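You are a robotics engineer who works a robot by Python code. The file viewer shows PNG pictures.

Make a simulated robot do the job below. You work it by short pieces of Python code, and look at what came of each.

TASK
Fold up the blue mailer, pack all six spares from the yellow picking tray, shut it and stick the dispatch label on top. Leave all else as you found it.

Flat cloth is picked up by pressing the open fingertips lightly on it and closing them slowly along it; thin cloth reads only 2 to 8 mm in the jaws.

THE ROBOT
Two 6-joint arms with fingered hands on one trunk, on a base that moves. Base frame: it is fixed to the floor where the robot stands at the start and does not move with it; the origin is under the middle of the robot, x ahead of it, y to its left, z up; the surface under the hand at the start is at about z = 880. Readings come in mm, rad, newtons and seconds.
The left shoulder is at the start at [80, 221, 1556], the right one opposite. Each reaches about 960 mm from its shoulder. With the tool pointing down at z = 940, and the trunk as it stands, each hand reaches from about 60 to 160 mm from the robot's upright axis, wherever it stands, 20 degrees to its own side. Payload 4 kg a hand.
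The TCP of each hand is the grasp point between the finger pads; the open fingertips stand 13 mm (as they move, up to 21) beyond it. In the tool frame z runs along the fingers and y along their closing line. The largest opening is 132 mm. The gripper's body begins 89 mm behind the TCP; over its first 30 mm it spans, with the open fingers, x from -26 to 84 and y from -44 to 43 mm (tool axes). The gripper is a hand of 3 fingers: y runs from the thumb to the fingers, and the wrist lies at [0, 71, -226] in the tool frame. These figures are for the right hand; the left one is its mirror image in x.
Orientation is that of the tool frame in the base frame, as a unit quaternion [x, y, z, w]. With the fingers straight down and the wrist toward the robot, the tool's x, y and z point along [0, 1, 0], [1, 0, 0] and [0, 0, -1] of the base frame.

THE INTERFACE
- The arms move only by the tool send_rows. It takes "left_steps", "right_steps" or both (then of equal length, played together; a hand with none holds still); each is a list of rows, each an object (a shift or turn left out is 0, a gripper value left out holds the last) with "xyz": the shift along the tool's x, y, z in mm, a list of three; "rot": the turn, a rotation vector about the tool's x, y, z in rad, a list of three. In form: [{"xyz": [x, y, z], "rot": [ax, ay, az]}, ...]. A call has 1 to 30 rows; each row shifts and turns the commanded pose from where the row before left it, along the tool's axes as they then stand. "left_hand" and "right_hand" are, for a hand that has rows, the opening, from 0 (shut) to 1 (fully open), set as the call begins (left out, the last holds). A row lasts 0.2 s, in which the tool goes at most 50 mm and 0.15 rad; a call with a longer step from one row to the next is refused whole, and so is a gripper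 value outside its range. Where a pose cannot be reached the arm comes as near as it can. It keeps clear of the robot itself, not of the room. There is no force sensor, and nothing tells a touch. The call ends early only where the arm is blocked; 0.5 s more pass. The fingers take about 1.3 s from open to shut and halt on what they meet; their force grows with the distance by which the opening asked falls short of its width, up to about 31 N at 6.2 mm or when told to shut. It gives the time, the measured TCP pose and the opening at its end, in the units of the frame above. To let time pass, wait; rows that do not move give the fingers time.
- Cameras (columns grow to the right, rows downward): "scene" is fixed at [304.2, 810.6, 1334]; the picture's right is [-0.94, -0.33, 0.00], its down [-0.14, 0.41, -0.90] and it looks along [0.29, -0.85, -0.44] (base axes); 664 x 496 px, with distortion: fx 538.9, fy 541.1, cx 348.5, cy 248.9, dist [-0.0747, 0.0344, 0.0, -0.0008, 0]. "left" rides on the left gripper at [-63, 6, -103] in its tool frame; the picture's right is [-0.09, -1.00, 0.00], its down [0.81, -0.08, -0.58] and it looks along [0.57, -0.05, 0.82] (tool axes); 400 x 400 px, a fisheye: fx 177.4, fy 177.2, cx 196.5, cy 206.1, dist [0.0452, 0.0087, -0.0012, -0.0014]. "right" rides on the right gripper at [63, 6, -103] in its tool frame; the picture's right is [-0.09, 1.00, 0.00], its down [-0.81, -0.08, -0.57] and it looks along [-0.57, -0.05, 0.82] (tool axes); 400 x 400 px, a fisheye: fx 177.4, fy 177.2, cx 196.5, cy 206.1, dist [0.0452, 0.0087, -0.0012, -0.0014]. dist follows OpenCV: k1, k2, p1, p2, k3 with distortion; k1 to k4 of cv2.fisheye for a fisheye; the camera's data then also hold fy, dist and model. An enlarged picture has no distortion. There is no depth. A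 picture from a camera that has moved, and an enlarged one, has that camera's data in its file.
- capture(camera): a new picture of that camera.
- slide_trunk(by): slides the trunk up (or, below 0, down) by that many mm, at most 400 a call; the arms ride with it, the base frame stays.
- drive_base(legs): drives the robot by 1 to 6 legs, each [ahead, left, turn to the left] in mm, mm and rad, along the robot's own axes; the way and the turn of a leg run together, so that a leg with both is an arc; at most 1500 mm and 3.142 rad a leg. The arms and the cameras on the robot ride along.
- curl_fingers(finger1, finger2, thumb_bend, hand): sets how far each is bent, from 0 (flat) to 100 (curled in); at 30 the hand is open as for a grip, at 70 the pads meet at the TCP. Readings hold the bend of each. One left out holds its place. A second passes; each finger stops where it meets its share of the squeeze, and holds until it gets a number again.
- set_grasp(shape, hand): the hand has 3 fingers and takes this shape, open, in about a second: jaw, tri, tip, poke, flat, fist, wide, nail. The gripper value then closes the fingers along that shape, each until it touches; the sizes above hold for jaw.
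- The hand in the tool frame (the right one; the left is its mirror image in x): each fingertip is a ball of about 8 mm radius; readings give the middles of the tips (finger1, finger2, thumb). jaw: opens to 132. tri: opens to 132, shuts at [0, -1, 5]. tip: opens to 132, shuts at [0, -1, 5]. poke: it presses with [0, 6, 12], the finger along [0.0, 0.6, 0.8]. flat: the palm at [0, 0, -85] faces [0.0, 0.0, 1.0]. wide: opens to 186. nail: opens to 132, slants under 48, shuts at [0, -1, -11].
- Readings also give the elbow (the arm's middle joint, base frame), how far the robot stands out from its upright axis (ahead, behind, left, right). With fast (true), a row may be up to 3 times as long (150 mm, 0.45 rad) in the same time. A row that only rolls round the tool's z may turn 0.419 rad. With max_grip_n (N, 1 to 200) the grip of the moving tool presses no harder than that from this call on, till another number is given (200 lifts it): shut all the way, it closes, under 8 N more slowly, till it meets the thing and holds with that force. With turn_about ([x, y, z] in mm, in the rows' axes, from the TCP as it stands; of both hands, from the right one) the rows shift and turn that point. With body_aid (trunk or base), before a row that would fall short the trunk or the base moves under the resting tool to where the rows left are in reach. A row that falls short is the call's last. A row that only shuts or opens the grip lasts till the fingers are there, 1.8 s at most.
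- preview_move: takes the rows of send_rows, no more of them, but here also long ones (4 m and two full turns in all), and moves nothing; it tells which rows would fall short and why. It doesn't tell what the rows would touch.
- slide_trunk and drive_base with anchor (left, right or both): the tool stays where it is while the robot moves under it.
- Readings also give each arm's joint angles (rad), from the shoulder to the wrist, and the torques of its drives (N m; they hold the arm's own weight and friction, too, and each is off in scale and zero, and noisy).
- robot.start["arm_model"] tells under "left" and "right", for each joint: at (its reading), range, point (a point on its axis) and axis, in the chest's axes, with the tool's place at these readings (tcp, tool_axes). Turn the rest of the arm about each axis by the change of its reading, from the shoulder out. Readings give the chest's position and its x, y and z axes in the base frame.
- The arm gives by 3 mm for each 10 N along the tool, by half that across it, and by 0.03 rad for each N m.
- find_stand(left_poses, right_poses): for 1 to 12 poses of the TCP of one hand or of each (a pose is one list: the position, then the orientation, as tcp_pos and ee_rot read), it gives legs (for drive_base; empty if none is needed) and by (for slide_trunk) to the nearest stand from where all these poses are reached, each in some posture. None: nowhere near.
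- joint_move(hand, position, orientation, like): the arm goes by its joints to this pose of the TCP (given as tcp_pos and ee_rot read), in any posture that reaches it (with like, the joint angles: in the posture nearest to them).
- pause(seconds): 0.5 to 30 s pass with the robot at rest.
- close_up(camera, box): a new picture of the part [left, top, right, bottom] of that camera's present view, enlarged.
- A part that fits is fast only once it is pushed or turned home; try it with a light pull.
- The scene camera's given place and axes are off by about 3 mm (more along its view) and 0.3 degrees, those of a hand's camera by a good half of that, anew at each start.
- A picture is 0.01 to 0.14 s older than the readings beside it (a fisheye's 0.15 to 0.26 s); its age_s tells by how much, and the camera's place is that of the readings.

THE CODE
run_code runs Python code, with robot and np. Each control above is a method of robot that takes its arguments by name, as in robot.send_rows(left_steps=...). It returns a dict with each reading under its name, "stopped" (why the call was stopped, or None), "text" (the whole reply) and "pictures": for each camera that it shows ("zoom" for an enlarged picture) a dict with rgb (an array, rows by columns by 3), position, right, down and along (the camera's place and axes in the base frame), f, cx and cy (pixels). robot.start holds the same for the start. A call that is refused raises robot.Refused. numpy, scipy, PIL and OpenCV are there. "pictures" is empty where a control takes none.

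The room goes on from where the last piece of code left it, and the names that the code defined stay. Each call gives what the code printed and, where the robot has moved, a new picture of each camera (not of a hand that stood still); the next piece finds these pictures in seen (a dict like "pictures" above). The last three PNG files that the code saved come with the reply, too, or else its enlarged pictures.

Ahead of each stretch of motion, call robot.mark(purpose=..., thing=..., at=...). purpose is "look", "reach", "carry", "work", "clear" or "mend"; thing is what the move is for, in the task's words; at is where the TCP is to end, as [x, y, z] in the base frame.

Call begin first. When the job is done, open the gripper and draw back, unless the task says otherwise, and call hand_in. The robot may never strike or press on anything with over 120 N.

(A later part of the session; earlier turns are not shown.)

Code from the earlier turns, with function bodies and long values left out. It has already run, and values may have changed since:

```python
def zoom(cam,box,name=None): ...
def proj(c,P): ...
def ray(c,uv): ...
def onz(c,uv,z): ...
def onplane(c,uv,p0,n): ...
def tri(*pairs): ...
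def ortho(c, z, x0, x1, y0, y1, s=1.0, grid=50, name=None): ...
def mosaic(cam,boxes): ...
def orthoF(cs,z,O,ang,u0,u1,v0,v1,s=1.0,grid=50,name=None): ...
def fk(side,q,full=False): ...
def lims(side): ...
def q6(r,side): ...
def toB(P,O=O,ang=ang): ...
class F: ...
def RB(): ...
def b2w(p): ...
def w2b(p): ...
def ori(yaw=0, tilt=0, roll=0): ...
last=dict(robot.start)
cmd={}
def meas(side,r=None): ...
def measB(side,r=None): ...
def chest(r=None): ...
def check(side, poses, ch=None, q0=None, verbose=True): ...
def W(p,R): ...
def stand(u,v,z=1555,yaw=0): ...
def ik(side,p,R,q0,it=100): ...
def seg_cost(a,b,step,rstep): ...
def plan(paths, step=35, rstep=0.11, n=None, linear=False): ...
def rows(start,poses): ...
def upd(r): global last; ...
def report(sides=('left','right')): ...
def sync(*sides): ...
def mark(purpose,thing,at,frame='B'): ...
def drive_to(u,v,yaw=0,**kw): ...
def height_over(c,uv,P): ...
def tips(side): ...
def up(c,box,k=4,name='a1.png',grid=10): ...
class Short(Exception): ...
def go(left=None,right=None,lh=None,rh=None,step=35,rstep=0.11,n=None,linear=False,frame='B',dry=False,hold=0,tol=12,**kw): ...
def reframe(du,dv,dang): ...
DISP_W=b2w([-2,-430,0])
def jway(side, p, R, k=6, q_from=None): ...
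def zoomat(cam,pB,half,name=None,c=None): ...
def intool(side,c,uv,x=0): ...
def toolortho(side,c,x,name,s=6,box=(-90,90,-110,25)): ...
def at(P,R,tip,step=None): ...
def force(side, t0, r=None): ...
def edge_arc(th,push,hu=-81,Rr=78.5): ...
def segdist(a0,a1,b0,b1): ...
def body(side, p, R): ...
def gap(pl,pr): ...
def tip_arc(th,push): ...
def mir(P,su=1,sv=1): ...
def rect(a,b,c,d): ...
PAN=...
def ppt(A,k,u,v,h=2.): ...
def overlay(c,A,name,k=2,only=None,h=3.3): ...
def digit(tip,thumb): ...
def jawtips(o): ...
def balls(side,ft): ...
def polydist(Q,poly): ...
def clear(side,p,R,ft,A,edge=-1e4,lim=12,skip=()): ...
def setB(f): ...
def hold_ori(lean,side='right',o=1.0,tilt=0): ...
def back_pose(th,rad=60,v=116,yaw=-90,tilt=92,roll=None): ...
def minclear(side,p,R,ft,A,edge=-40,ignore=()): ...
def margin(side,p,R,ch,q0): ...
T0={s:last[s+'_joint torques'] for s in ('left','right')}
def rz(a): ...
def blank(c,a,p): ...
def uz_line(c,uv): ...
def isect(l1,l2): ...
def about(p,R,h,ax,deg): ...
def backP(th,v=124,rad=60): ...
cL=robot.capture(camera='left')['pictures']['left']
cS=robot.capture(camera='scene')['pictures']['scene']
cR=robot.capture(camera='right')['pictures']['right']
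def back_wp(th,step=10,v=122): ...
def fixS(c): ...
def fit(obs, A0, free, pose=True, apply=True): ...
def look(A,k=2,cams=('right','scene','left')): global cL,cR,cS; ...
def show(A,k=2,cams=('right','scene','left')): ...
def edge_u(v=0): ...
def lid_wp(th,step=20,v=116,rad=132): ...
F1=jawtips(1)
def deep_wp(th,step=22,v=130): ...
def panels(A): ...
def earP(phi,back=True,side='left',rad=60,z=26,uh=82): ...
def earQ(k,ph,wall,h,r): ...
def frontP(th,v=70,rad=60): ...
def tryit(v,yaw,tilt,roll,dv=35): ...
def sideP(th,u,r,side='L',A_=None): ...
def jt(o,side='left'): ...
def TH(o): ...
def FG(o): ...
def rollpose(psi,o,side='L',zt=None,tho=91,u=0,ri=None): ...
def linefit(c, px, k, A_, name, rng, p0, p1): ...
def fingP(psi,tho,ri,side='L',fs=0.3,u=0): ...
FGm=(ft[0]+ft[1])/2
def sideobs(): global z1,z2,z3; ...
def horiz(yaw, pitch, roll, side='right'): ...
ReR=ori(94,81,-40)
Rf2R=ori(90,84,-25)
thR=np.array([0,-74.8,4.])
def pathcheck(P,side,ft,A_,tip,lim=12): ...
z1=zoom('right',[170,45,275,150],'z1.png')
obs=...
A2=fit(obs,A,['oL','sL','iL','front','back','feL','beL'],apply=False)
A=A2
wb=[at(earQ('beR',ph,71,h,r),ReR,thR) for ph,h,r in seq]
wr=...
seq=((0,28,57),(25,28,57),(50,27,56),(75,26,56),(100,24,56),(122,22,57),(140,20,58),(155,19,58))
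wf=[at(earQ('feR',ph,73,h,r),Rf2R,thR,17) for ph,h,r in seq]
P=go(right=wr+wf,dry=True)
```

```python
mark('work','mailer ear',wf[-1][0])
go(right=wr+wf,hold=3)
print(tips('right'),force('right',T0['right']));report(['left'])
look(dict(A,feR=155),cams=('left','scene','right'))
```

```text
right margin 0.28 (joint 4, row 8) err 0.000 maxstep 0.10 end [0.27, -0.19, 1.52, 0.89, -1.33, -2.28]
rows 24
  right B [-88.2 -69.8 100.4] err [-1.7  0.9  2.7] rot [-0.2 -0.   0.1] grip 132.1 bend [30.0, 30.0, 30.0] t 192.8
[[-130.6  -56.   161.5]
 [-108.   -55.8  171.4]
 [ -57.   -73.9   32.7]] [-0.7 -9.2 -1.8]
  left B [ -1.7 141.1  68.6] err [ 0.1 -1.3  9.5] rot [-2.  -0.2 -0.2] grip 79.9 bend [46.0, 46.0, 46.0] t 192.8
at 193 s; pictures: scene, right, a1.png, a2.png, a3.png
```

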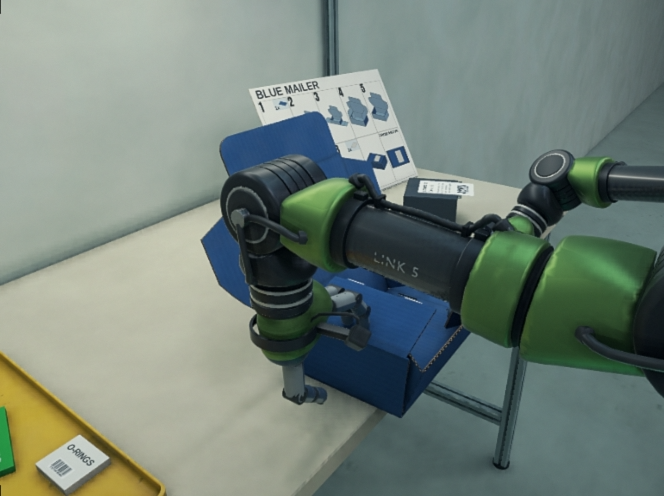

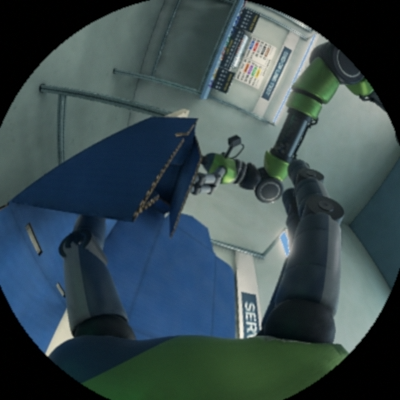

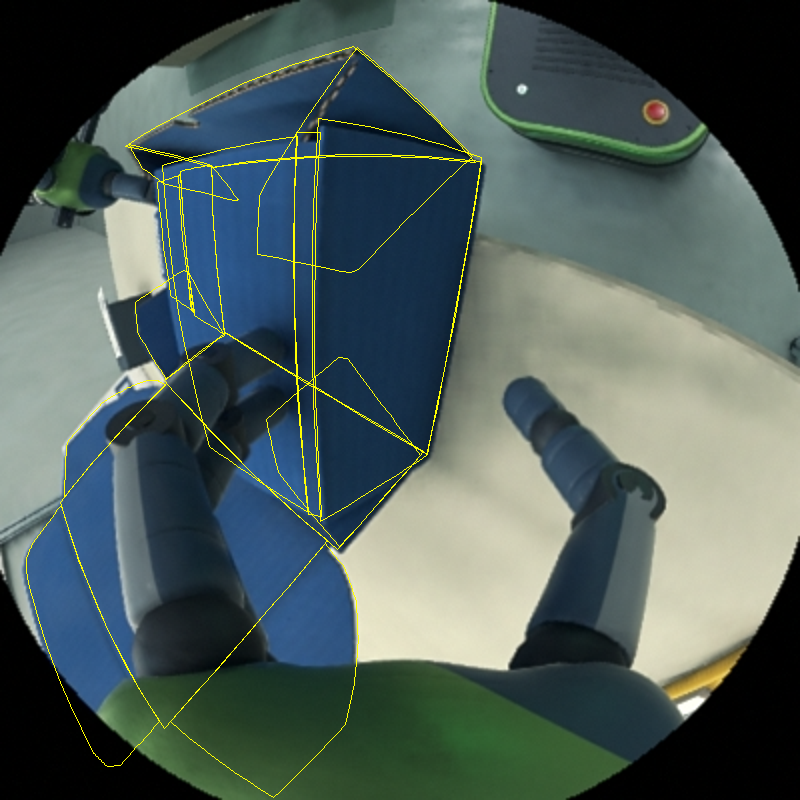

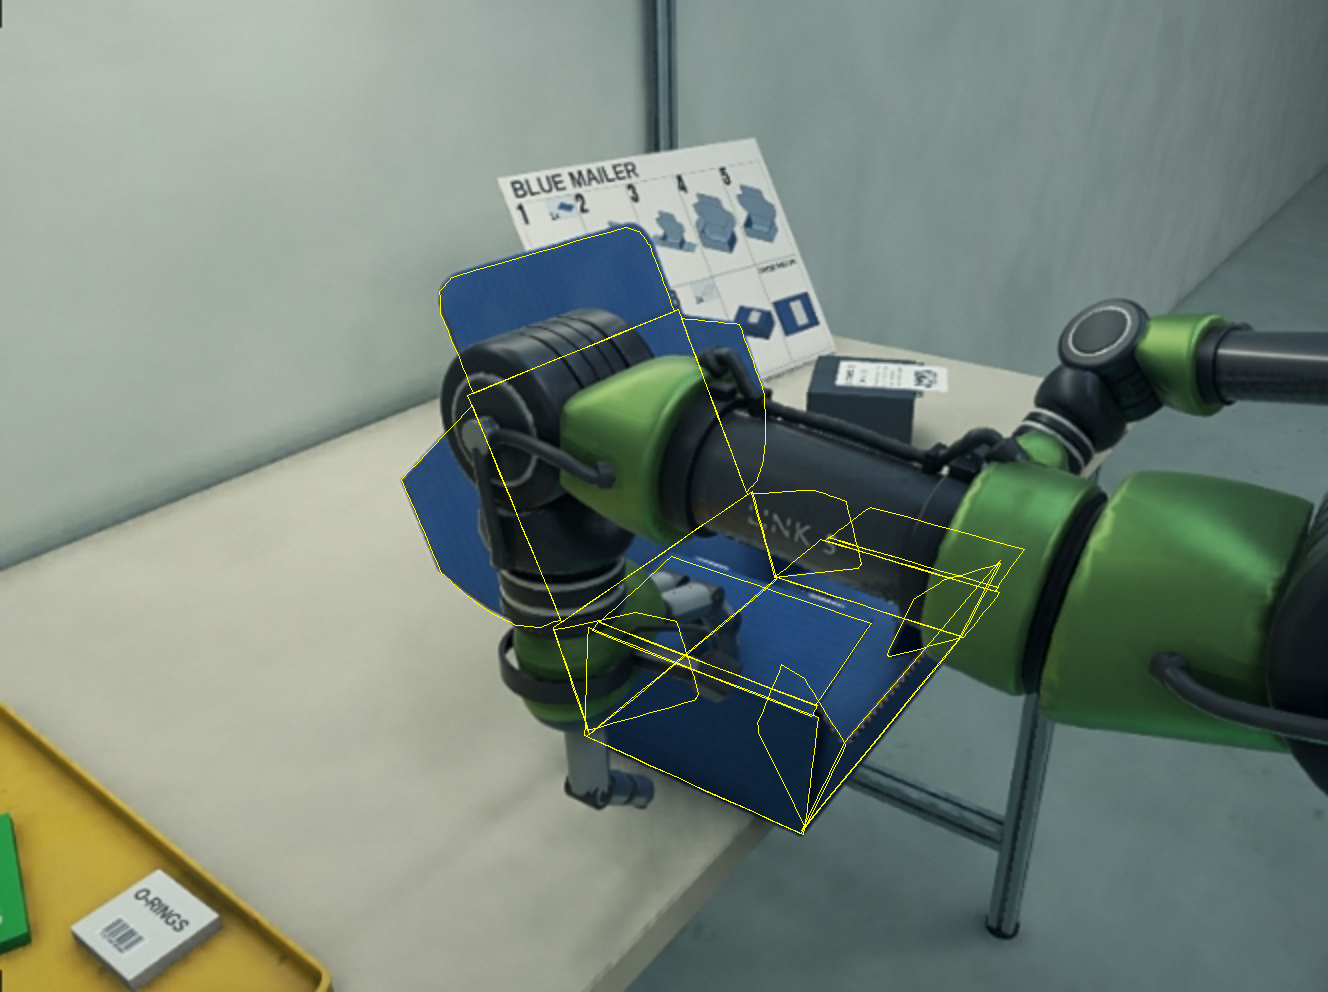

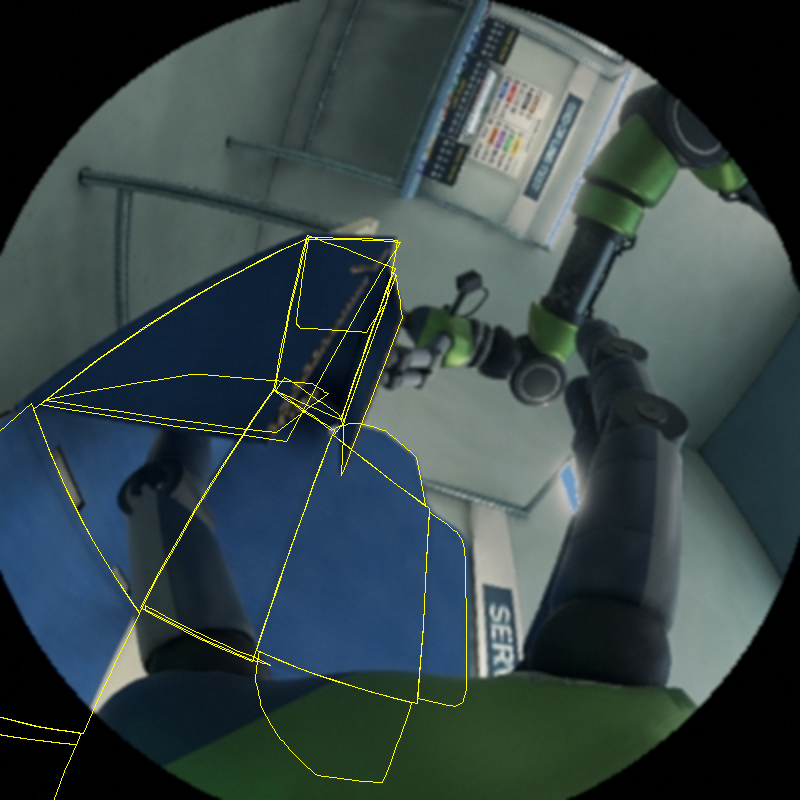

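```python
A.update(feR=80)
def capsules(ft,n=10):
    out=[]
    for nm,tip,th in zip(('f1','f2','th'),ft,(0,0,1)):
        J=digit(tip,th)
        for i,(r0,r1) in enumerate(((10.5,10.5),(10,9.5),(9,8))):
            for t in np.linspace(0,1,n): out.append((nm+str(i),J[i]+(J[i+1]-J[i])*t,r0+(r1-r0)*t))
    return [o[0] for o in out],np.array([o[1] for o in out]),np.array([o[2] for o in out])
def earedge(k):
    P=np.array(PAN[k][0],float);E=np.vstack([np.linspace(P[2],P[3],15),np.linspace(P[3],P[4],28),np.linspace(P[4],P[5],55)]);return np.c_[E,np.full(len(E),2.)]
def wallby(p,R,cap,k,phi):
    N,C,r=cap;C=p+C@R.T;wall='back' if k[0]=='b' else 'front';E=earedge(k);res=None
    for th in np.arange(95,64,-0.5):
        Rp,t=panels({wall:th,k:phi})[k];Ew=E@Rp.T+t
        D=np.linalg.norm(C[:,None]-Ew[None],axis=2)-r[:,None]-0.5
        if D.min()<0:
            i,j=np.unravel_index(D.argmin(),D.shape);n=(C[i]-Ew[j]);n/=np.linalg.norm(n)
            return th,N[i],Ew[j].round().tolist(),n.round(2).tolist()
    return None
def ftb(yf,yt): return [[12,yf,5],[-12,yf,5],[0,-yt,4]]
def place(R,ft,uf,back=10,vline=-133,zc=84):
    J=digit(ft[1],0);X=J[3]+(J[2]-J[3])/np.linalg.norm(J[2]-J[3])*back
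    return np.array([uf,vline,zc])-R@X
for yf,yt in ((8.3,8.8),(8.3,74.8),(20,20),(8.3,55)):
  ft=ftb(yf,yt);cap=capsules(ft)
  for yaw,pitch,roll in ((56,5,80),(56,8,74)):
    R=horiz(yaw,pitch,roll)
    for uf in (34,):
        for zc in (94,85):
            p=place(R,ft,uf,12,zc=zc)
            print(yf,yt,(yaw,pitch,roll),zc,wallby(p,R,cap,'beR',80),wallby(p,R,cap,'feR',80),round(margin('right',p,R,chest(),q6(last,'right'))[0],2))
```

```text
8.3 8.8 (56, 5, 80) 94 (np.float64(70.0), 'f22', [36.0, -135.0, 86.0], [-0.23, 0.2, 0.95]) (np.float64(64.5), 'th0', [-37.0, -137.0, 89.0], [0.01, -0.13, 0.99]) 0.09
8.3 8.8 (56, 5, 80) 85 (np.float64(89.5), 'f22', [34.0, -131.0, 76.0], [-0.09, 0.0, 1.0]) (np.float64(84.5), 'th0', [-35.0, -132.0, 80.0], [-0.0, -0.1, 0.99]) 0.1
8.3 8.8 (56, 8, 74) 94 (np.float64(70.0), 'f22', [36.0, -135.0, 86.0], [-0.23, 0.2, 0.95]) (np.float64(71.5), 'th0', [-37.0, -135.0, 85.0], [0.16, 0.1, 0.98]) 0.12
8.3 8.8 (56, 8, 74) 85 (np.float64(90.0), 'f22', [34.0, -131.0, 75.0], [-0.09, 0.27, 0.96]) (np.float64(89.0), 'th0', [-35.0, -131.0, 76.0], [-0.02, -0.24, 0.97]) 0.13
8.3 74.8 (56, 5, 80) 94 (np.float64(70.0), 'f22', [36.0, -135.0, 86.0], [-0.23, 0.2, 0.95]) (np.float64(72.0), 'th0', [-51.0, -133.0, 87.0], [0.24, 0.31, 0.92]) 0.09
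8.3 74.8 (56, 5, 80) 85 (np.float64(89.5), 'f22', [34.0, -131.0, 76.0], [-0.09, 0.0, 1.0]) (np.float64(87.5), 'th0', [-49.0, -129.0, 78.0], [0.04, -0.01, 1.0]) 0.1
8.3 74.8 (56, 8, 74) 94 (np.float64(70.0), 'f22', [36.0, -135.0, 86.0], [-0.23, 0.2, 0.95]) (np.float64(81.0), 'th0', [-48.0, -131.0, 82.0], [-0.07, 0.07, 1.0]) 0.12
8.3 74.8 (56, 8, 74) 85 (np.float64(90.0), 'f22', [34.0, -131.0, 75.0], [-0.09, 0.27, 0.96]) (np.float64(95.0), 'th1', [-49.0, -128.0, 75.0], [0.12, 0.06, 0.99]) 0.13
20 20 (56, 5, 80) 94 (np.float64(70.0), 'f22', [35.0, -136.0, 86.0], [-0.13, 0.21, 0.97]) (np.float64(73.5), 'th0', [-52.0, -132.0, 87.0], [-0.15, 0.3, 0.94]) 0.09
20 20 (56, 5, 80) 85 (np.float64(89.5), 'f22', [34.0, -131.0, 76.0], [-0.08, 0.01, 1.0]) (np.float64(89.5), 'th0', [-54.0, -128.0, 77.0], [0.07, -0.1, 0.99]) 0.1
20 20 (56, 8, 74) 94 (np.float64(70.0), 'f22', [36.0, -135.0, 86.0], [-0.23, 0.19, 0.95]) (np.float64(82.0), 'th0', [-52.0, -130.0, 81.0], [0.03, 0.44, 0.9]) 0.13
20 20 (56, 8, 74) 85 (np.float64(90.0), 'f22', [34.0, -131.0, 75.0], [-0.07, 0.28, 0.96]) (np.float64(95.0), 'th0', [-53.0, -127.0, 75.0], [0.13, 0.25, 0.96]) 0.14
8.3 55 (56, 5, 80) 94 (np.float64(70.0), 'f22', [36.0, -135.0, 86.0], [-0.23, 0.2, 0.95]) (np.float64(73.0), 'th0', [-55.0, -132.0, 86.0], [-0.21, 0.26, 0.94]) 0.09
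8.3 55 (56, 5, 80) 85 (np.float64(89.5), 'f22', [34.0, -131.0, 76.0], [-0.09, 0.0, 1.0]) (np.float64(91.5), 'th0', [-58.0, -127.0, 77.0], [0.07, -0.2, 0.98]) 0.1
8.3 55 (56, 8, 74) 94 (np.float64(70.0), 'f22', [36.0, -135.0, 86.0], [-0.23, 0.2, 0.95]) (np.float64(82.5), 'th0', [-57.0, -129.0, 80.0], [-0.1, -0.08, 0.99]) 0.12
8.3 55 (56, 8, 74) 85 (np.float64(90.0), 'f22', [34.0, -131.0, 75.0], [-0.09, 0.27, 0.96]) (np.float64(95.0), 'th1', [-56.0, -126.0, 76.0], [0.04, -0.18, 0.98]) 0.13
at 193 s; pictures: none, as the robot has not moved
```

```python
Rd=horiz(56,7,75);ftc=ftb(8.3,8.8);capc=capsules(ftc)
for back in (12,18,23):
  for zc in (97,86):
    p=place(Rd,ftc,37,back,zc=zc);print(back,zc,p.round(),wallby(p,Rd,capc,'beR',80),wallby(p,Rd,capc,'feR',80))
pd=place(Rd,ftc,37,18,zc=86)
w1=[at([-37,-110,40],Rf2R,thR,22),at([-34,-165,48],Rf2R,thR,25)]
w2=[(np.array([-25,-185,130.]),horiz(78,8,10)),(np.array([10,-160,122.]),horiz(63,7,55)),(pd+[0,0,22],Rd),(pd+[0,0,16],Rd,8)]
P=go(right=w1+w2,rstep=0.14,dry=True)
for i,(p,R) in enumerate(P['right']):
    o=np.clip(1-(i-3)/6.,0,1);pb,Rb=w2b(p),RB().T@R
    print(i,pb.round(),clear('right',pb,Rb,jawtips(o),A,edge=-58,lim=20),'|',clear('right',pb,Rb,jawtips(1),A,edge=-58,lim=10),gap(cmd['left'],(p,R))[0])
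```

```text
12 97 [  23. -119.  104.] (np.float64(65.5), 'f22', [38.0, -136.0, 89.0], [-0.09, 0.28, 0.96]) None
12 86 [  23. -119.   93.] (np.float64(89.0), 'f22', [37.0, -131.0, 76.0], [-0.12, 0.23, 0.97]) (np.float64(87.5), 'th0', [-32.0, -132.0, 77.0], [-0.02, -0.15, 0.99])
18 97 [  21. -113.  102.] (np.float64(65.5), 'f22', [38.0, -136.0, 89.0], [-0.04, 0.11, 0.99]) (np.float64(66.5), 'th0', [-37.0, -136.0, 88.0], [0.13, 0.31, 0.94])
18 86 [  21. -113.   91.] (np.float64(89.0), 'f22', [37.0, -131.0, 76.0], [-0.14, 0.32, 0.93]) (np.float64(89.5), 'th0', [-35.0, -131.0, 76.0], [0.15, 0.26, 0.95])
23 97 [  20. -109.  101.] (np.float64(67.0), 'f21', [39.0, -136.0, 88.0], [-0.17, 0.28, 0.94]) (np.float64(69.0), 'th0', [-42.0, -135.0, 87.0], [0.19, 0.21, 0.96])
23 86 [  20. -109.   90.] (np.float64(89.5), 'f22', [36.0, -131.0, 76.0], [-0.07, 0.3, 0.95]) (np.float64(91.0), 'th0', [-38.0, -130.0, 75.0], [0.1, 0.2, 0.97])
right margin 0.04 (joint 4, row 14) err 0.000 maxstep 0.14 end [0.33, 0.09, 1.12, 1.14, -1.89, -0.61]
rows 19 every row is in reach
right fingertips at the last pose, as now bent (base frame): [[498.0, 34.0, 1018.0], [500.0, 28.0, 995.0], [399.0, 135.0, 969.0]]
0 [-75. -88. 103.] th1-feR:-10 th0-feR:-4 th2-feR:7 | th1-feR:-10 th0-feR:-4 th2-feR:7 202
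1 [ -68. -108.  108.] th1-feR:-10 th2-feR:-9 th0-feR:14 | th1-feR:-10 th2-feR:-9 220
2 [ -66. -134.  112.] th2-feR:-4 th1-feR:16 | th2-feR:-4 245
3 [ -66. -158.  115.] th2-feR:19 |  268
4 [ -62. -169.  119.]  |  279
5 [ -54. -177.  122.]  |  287
6 [ -44. -182.  126.]  |  291
7 [ -34. -185.  129.]  |  292
8 [ -25. -185.  130.]  |  292
9 [ -19. -183.  130.]  |  288
10 [ -14. -180.  129.]  |  283
11 [  -8. -177.  128.]  |  277
12 [  -3. -173.  126.]  |  271
13 [   2. -168.  125.]  | th2-feR:6 263
14 [   8. -162.  123.]  | th2-feR:-5 255
15 [  13. -152.  121.]  | th2-feR:-8 th1-feR:2 242
16 [  18. -130.  118.] th0-feR:16 th1-feR:17 f22-beR:17 | th1-feR:2 th2-feR:7 th0-feR:9 217
17 [  21. -114.  114.] th0-feR:13 th1-feR:14 f22-beR:14 f21-beR:16 | th0-feR:8 th1-feR:8 198
18 [  21. -113.  107.] f22-beR:7 th0-feR:8 th1-feR:8 f21-beR:8 | th0-feR:3 th1-feR:4 196
at 193 s; pictures: scene
```

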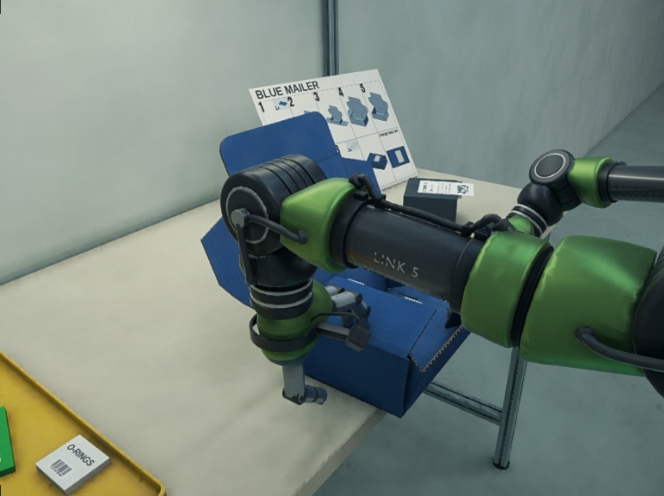

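```python
w2=[(np.array([-25,-180,130.]),horiz(73,8,10)),(np.array([8,-150,124.]),horiz(58,7,55)),(pd+[0,0,24],Rd),(pd+[0,0,17],Rd,8)]
pl0=(w2b(cmd['left'][0]),RB().T@cmd['left'][1])
wl=[pl0,pl0,at([0,100,112],ori(-90,42,0),FGm),at([0,97,126],ori(-90,45,0),FGm,10)]
mark('reach','mailer ears',w2[-1][0])
go(right=w1)
go(right=w2,left=wl,rh=0,rstep=0.14,tol=16,max_grip_n=10)
print(tips('left'),tips('right'),last['right_fingertips'])
A.update(oL=88,sL=25,iL=25,feL=90,beL=90)
look(A,cams=('left','scene','right'))
```

```text
right margin 0.46 (joint 4, row 4) err 0.000 maxstep 0.06 end [0.51, -0.06, 1.45, 0.85, -1.54, -2.38]
rows 5
  right B [ -67.4 -161.3  118.6] err [-1.8 -0.1  2.8] rot [-0.1  0.1  0.1] grip 131.3 bend [30.0, 30.0, 30.0] t 194.4
left margin 0.32 (joint 4, row 14) err 0.000 maxstep 0.04 end [0.04, 0.02, 1.67, 0.09, -1.69, -1.57]
right margin 0.10 (joint 4, row 11) err 0.000 maxstep 0.14 end [0.33, 0.09, 1.13, 1.15, -1.89, -0.6]
rows 15
  left B [ -1.5 131.4  94.7] err [-1.3 -2.5 -0.9] rot [-0.1  0.1 -0.1] grip 79.8 bend [46.0, 46.0, 46.0] t 199.0
  right B [  19.6 -113.   110.3] err [-1.6  0.2  2.2] rot [0.1 0.1 0.2] grip 9.7 bend [65.0, 64.0, 69.0] t 199.0
[[-13.3  94.  123.3]
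 [ 10.1  93.5 125.3]
 [ -1.9 163.7  56.7]] [[  34.5 -113.3  124.6]
 [  39.  -119.1  102.9]
 [  13.  -104.   106.6]] [[11.4, 16.0, 6.2], [-11.4, 17.1, 6.5], [-0.4, -11.0, 4.2]]
at 199 s; pictures: scene, right, left, a1.png, a2.png, a3.png
```

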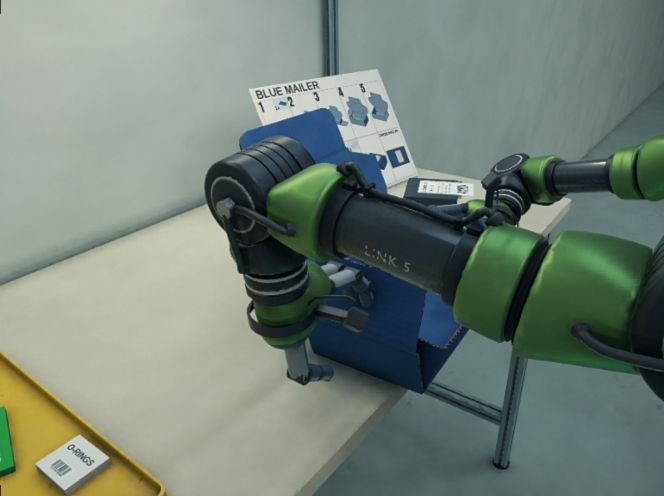

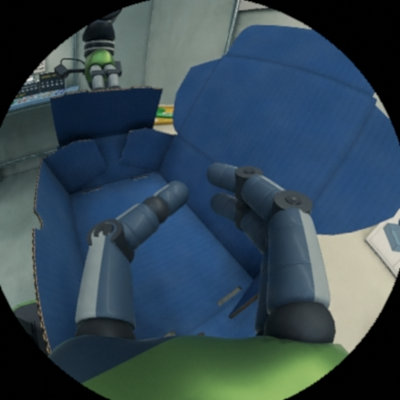

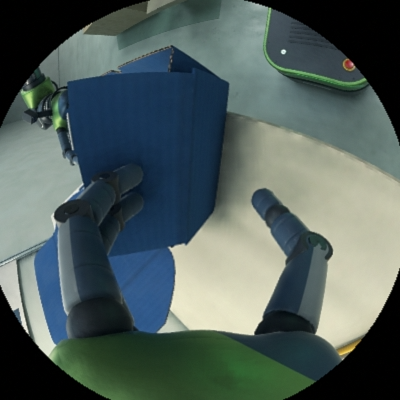

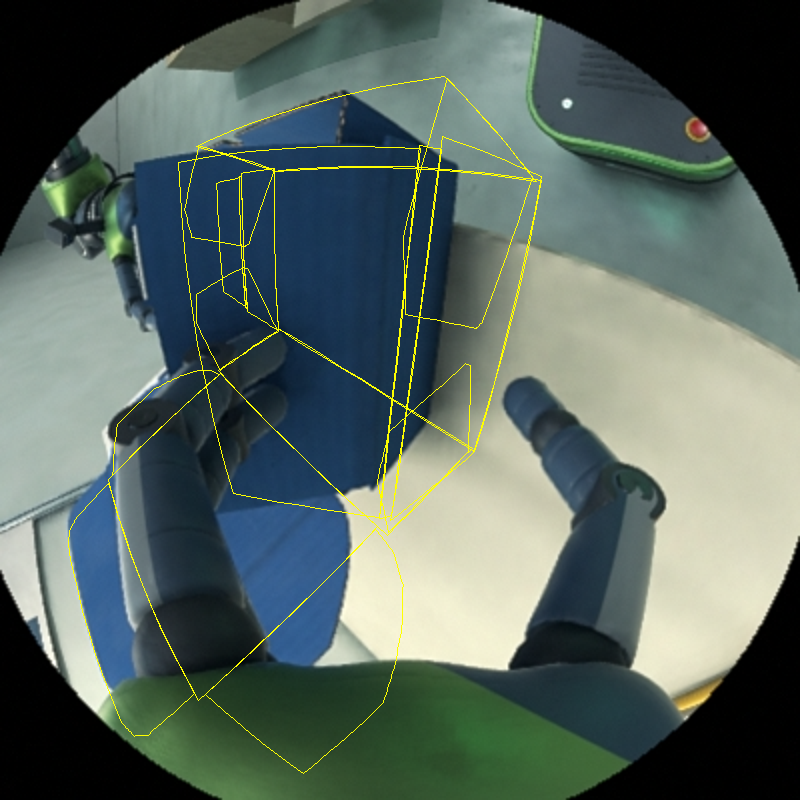

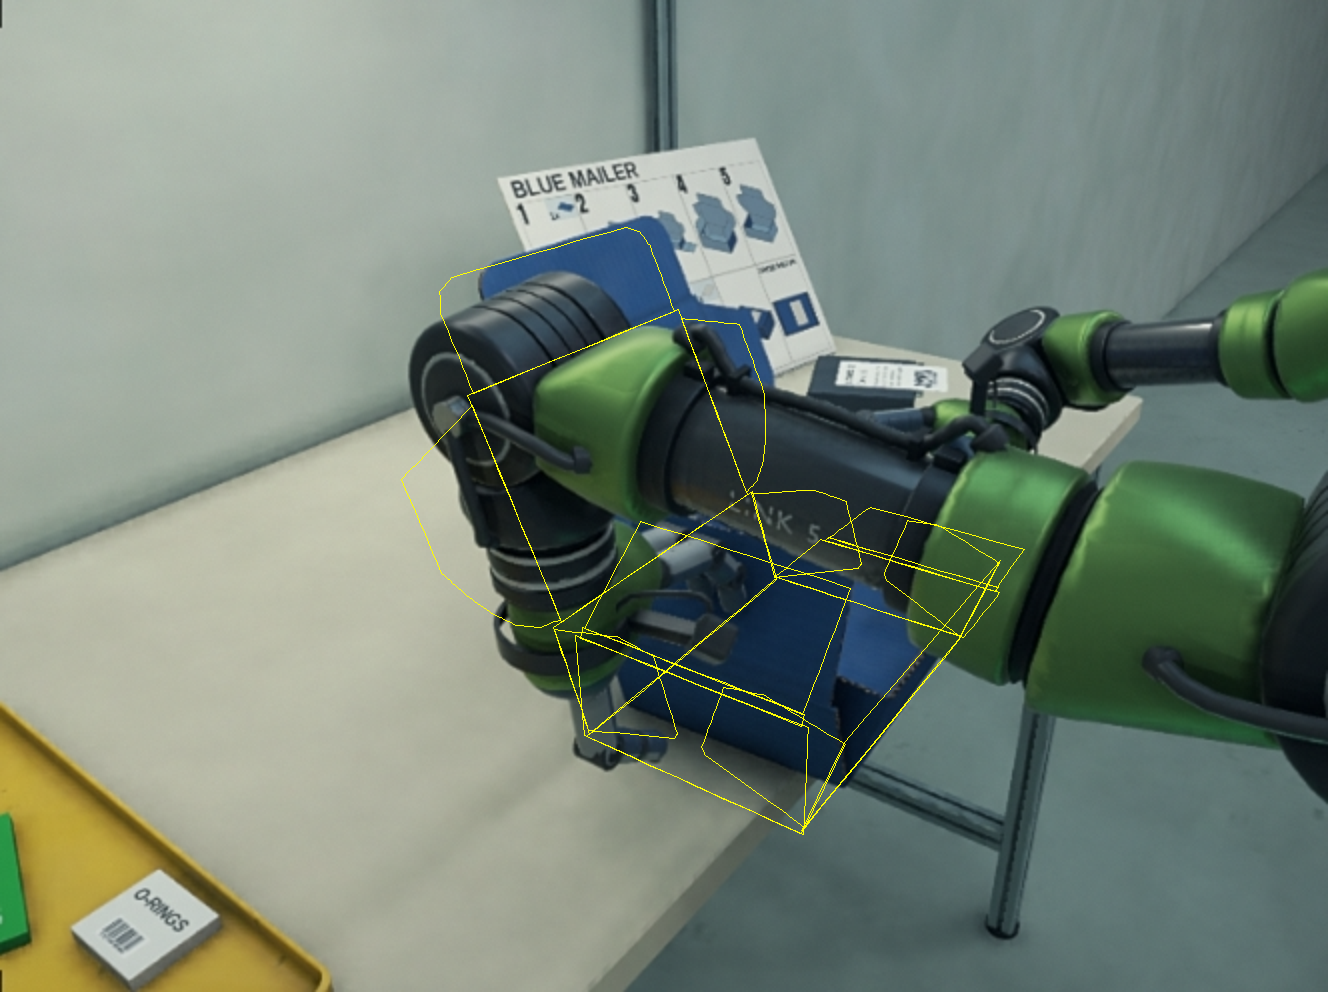

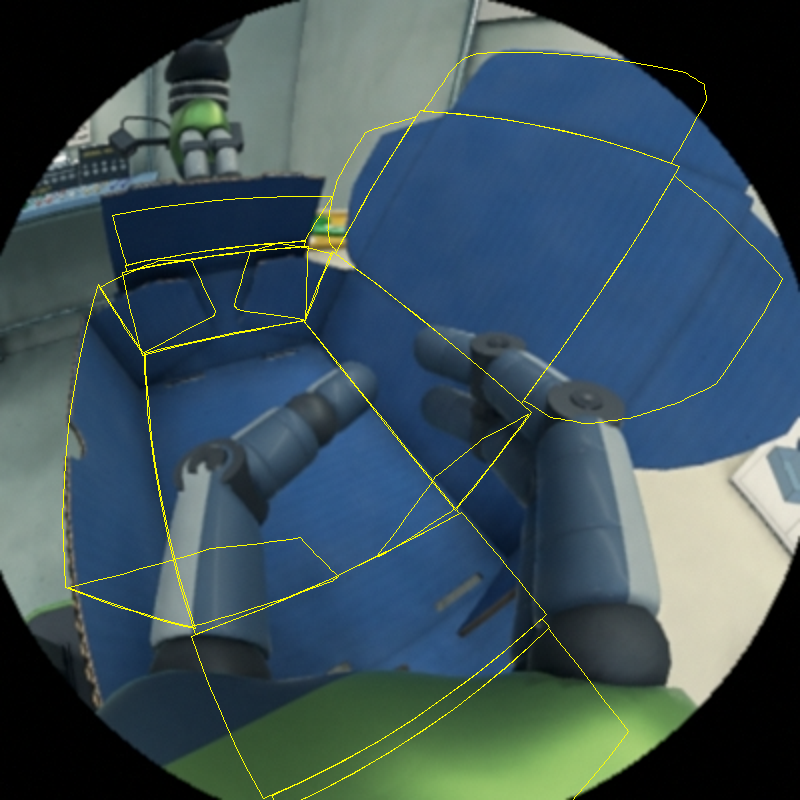

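```python
z1=zoom('right',[30,70,200,240],'z1.png');z2=zoom('right',[150,240,290,380],'z2.png');z3=zoom('scene',[290,250,490,400],'z3.png')
```

```text
at 199 s; pictures: z1.png, z2.png, z3.png
```

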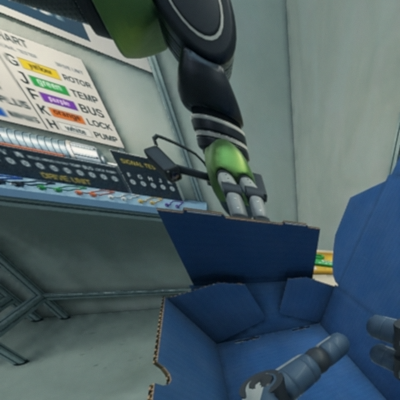

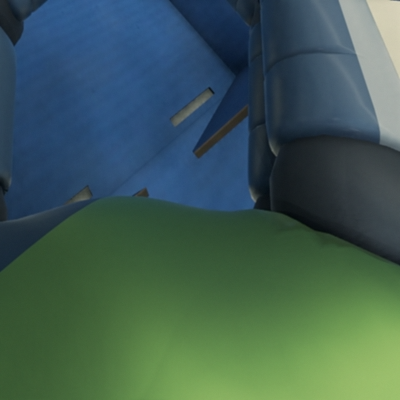

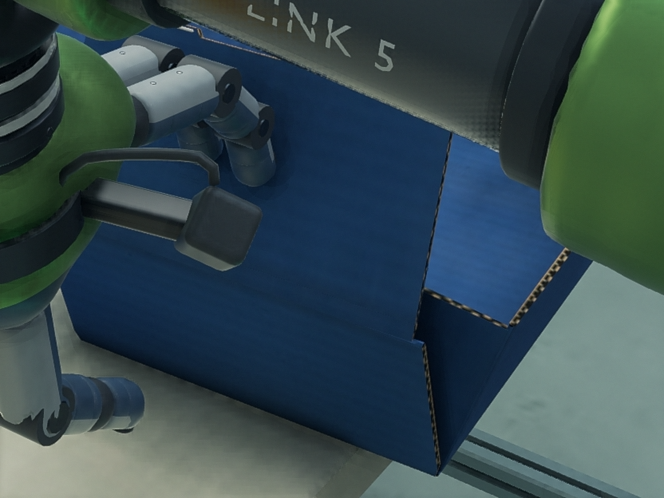

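```python
obs=[(z3,1,(436,476),'oL',-83,126,1),(z3,1,(78,338),'oL',83,126,1),(z3,1,(424,343),'oL',-83,206,1),(z3,1,(509,326),'front',-160,123,1.5),
     (z1,1,(158,210),'iL',-75,290,2),(z1,1,(320,228),'iL',75,290,2),(z1,1,(217,343),'base',-81,123,3),(z1,1,(320,323),'base',81,123,3),(z1,1,(164,297),'front',-160,123,2),(z1,1,(265,320),'feL',-88,201,3),(z1,1,(245,285),'feL',-141,201,3),(z1,1,(280,312),'beL',88,201,3),
     (z2,1,(212,90),'base',59,-120.5,3),(z2,1,(172,123),'base',26,-120.5,3),(z2,1,(88,188),'base',-26,-120.5,3),(z2,1,(195,155),'beR',88,-201,1.5),(z2,1,(146,190),'feR',-88,-201,1.5),
     (cL,2,(134,163),'iL',-75,290,0.5),(cL,2,(458,163),'oL',-83,126,0.5),(cL,2,(344,92),'front',-160,123,1.5),(cL,2,(388,136),'oL',-83,206,0.5),(cL,2,(374,490),'oL',83,206,0.5),(cR,2,(752,200),'flap',317,-110,3)]
A=fit(obs,dict(A,oL=70,sL=20,iL=25,feL=85,beL=85),['oL','sL','iL','front','back','feL','beL','feR','beR'])
print(tips('left'),tips('right'),edge_u(-200),edge_u(0),edge_u(200),w2b([*DISP_W[:2],880]))
R_,t_=panels(A)['iL'];print((tips('left')[:2].mean(0)-t_)@R_)
print(clear('right',*measB('right'),last['right_fingertips'],A,lim=30))
show(A,cams=('left','scene','right'))
```

```text
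pose [  1.8 -47.7   2.1] {'back': 70.7, 'lid': -6.1, 'beL': 83.4, 'wL': 0.6, 'front': 71.5, 'feL': 91.5, 'oL': 72.2, 'sL': -1.1, 'iL': 45.7, 'feR': 81.1, 'beR': 79.0} res [1.7 0.3 1.6 3.5 3.  1.2 2.3 1.4 1.6 6.2 2.9 1.  0.7 0.3 1.4 2.3 1.3 1.5 1.  3.7 2.2 2.  4.2]
[[ -9.8 142.2 123.3]
 [ 13.6 140.8 125.3]
 [  4.1 211.4  56.7]] [[ 30.3 -66.8 124.6]
 [ 34.5 -72.7 102.9]
 [  9.1 -56.7 106.6]] -68.05899313261448 -56.59788593780919 -45.1367787430039 [ 141.1 -400.4    0. ]
[  1.9 253.4  -5.8]
palm-feR:5 th0-feR:16 f20-beR:22 f21-beR:22
at 199 s; pictures: a1.png, a2.png, a3.png
```

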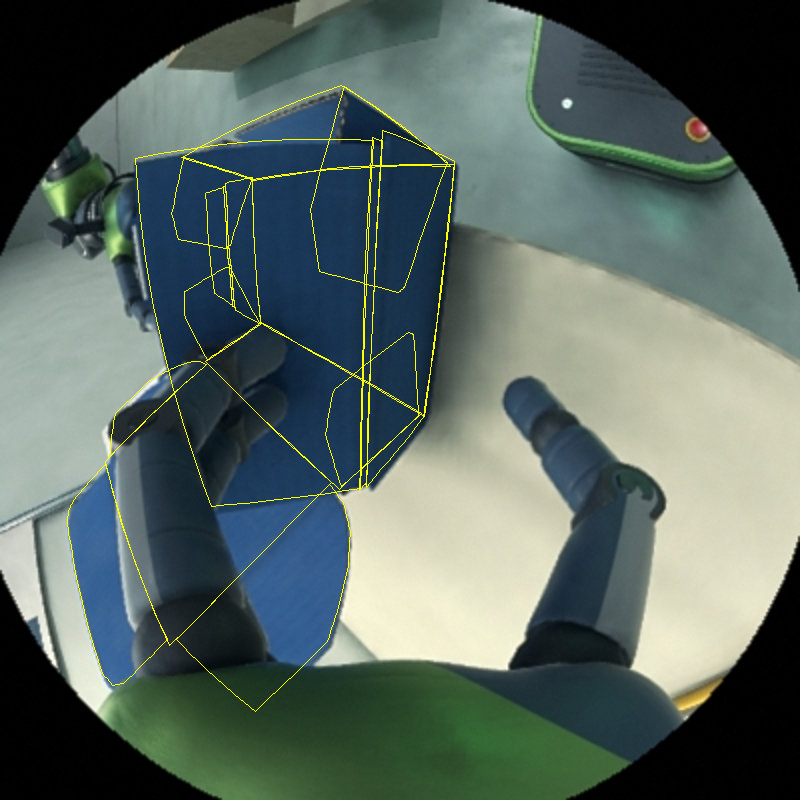

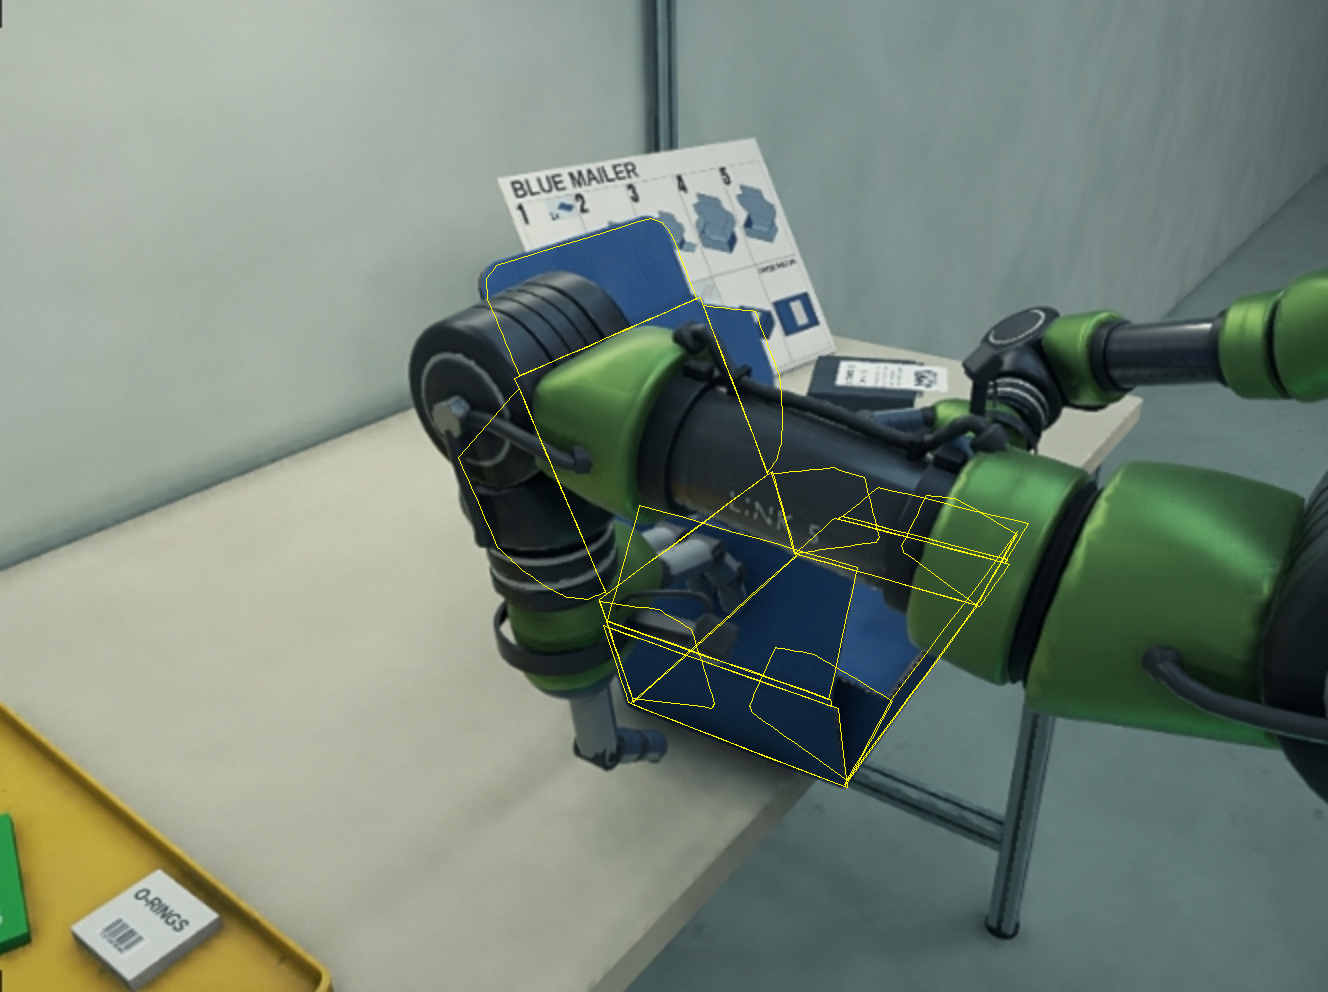

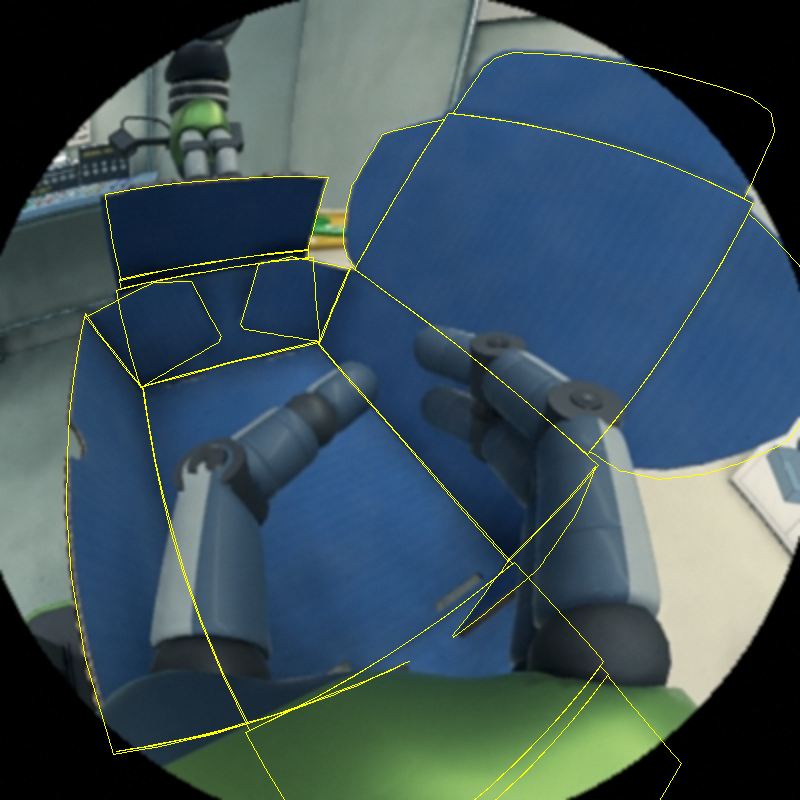

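```python
ftc=[[11.4,16,6.2],[-11.4,17,6.5],[-0.4,-11,4.2]];capc=capsules(ftc)
Rd=horiz(54,7,77)
for uf in (38,41):
  for zc in (97,86):
    p=place(Rd,ftc,uf,16,zc=zc);print(uf,zc,p.round(),wallby(p,Rd,capc,'beR',79),wallby(p,Rd,capc,'feR',81),margin('right',p,Rd,chest(),q6(last,'right'))[0].round(2))
pd=place(Rd,ftc,40,16,zc=86)
off=np.array([1.5,0,-2.])
w=[(pd+[0,4,19]+off,Rd,20),(pd+[0,0,13]+off,Rd,6)]
P=go(right=w,dry=True);pathcheck(P,'right',ftc,A,np.zeros(3),lim=15)
```

```text
38 97 [  17. -111.  101.] (np.float64(65.0), 'f22', [39.0, -138.0, 89.0], [-0.08, 0.3, 0.95]) (np.float64(68.5), 'th0', [-46.0, -133.0, 88.0], [0.17, 0.1, 0.98]) 0.03
38 86 [  17. -111.   90.] (np.float64(89.0), 'f22', [38.0, -132.0, 76.0], [-0.06, 0.19, 0.98]) (np.float64(90.0), 'th0', [-43.0, -129.0, 76.0], [0.13, 0.13, 0.98]) 0.05
41 97 [  20. -111.  101.] (np.float64(66.0), 'f22', [42.0, -137.0, 89.0], [-0.13, 0.2, 0.97]) (np.float64(67.5), 'th0', [-43.0, -134.0, 88.0], [0.12, 0.16, 0.98]) 0.03
41 86 [  20. -111.   90.] (np.float64(89.5), 'f22', [41.0, -131.0, 76.0], [-0.09, 0.1, 0.99]) (np.float64(89.5), 'th0', [-40.0, -130.0, 76.0], [0.1, 0.18, 0.98]) 0.06
right margin 0.03 (joint 4, row 2) err 0.000 maxstep 0.04 end [0.43, 0.17, 1.0, 1.09, -1.97, -0.66]
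rows 4 every row is in reach
right fingertips at the last pose, as now bent (base frame): [[453.0, 32.0, 997.0], [455.0, 25.0, 974.0], [437.0, 44.0, 980.0]]
0 [ 19. -88. 108.] th0-feR:9 palm-feR:13 f21-beR:14 216
1 [  20. -103.  107.] th0-feR:8 f21-beR:9 f22-beR:10 th1-feR:13 231
2 [  21. -109.  106.] th0-feR:6 f22-beR:7 f21-beR:8 th1-feR:9 237
3 [  21. -111.  101.] th0-feR:1 f22-beR:2 f21-beR:3 th1-feR:4 239
at 199 s; pictures: scene
```

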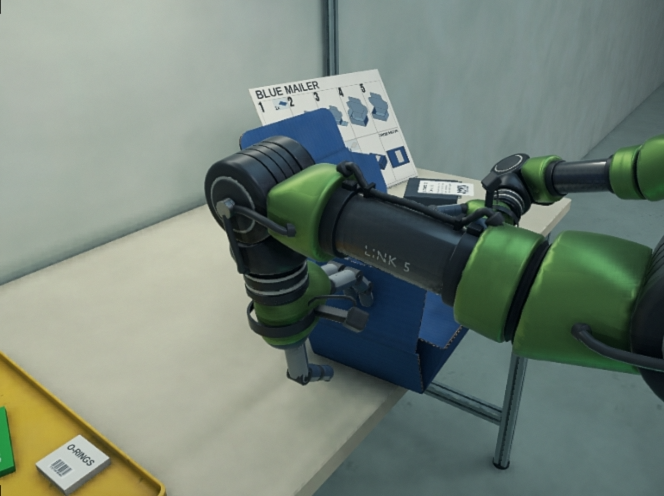

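```python
Rd=horiz(52,7,77);pd=place(Rd,ftc,41,15,zc=86)
print(wallby(pd,Rd,capc,'beR',79),wallby(pd,Rd,capc,'feR',81))
w=[(pd+[0,3,20]+off,Rd,20),(pd+[0,0,13]+off,Rd,6),(pd+off,Rd,4)]
mark('work','mailer ears',pd)
go(right=w)
T1=np.array(last['right_joint torques'])
print(tips('right'),force('right',T0['right']))
look(dict(A,front=89,back=89),cams=('left','scene','right'))
```

```text
(np.float64(89.5), 'f22', [41.0, -131.0, 76.0], [-0.1, 0.27, 0.96]) (np.float64(88.5), 'th0', [-41.0, -130.0, 77.0], [0.02, -0.05, 1.0])
right margin 0.05 (joint 4, row 1) err 0.000 maxstep 0.03 end [0.43, 0.17, 0.95, 1.1, -1.92, -0.69]
rows 7
  right B [  24.2 -113.2   93.1] err [ 1.6 -2.1  4.7] rot [-0.6  0.5  0.2] grip 0.0 bend [71.0, 71.0, 70.0] t 201.1
[[  29.4 -110.5  105.8]
 [  32.2 -115.4   82. ]
 [  24.6 -111.7   92.1]] [ 0.9 -7.5  9.6]
at 201 s; pictures: scene, right, a1.png, a2.png, a3.png
```

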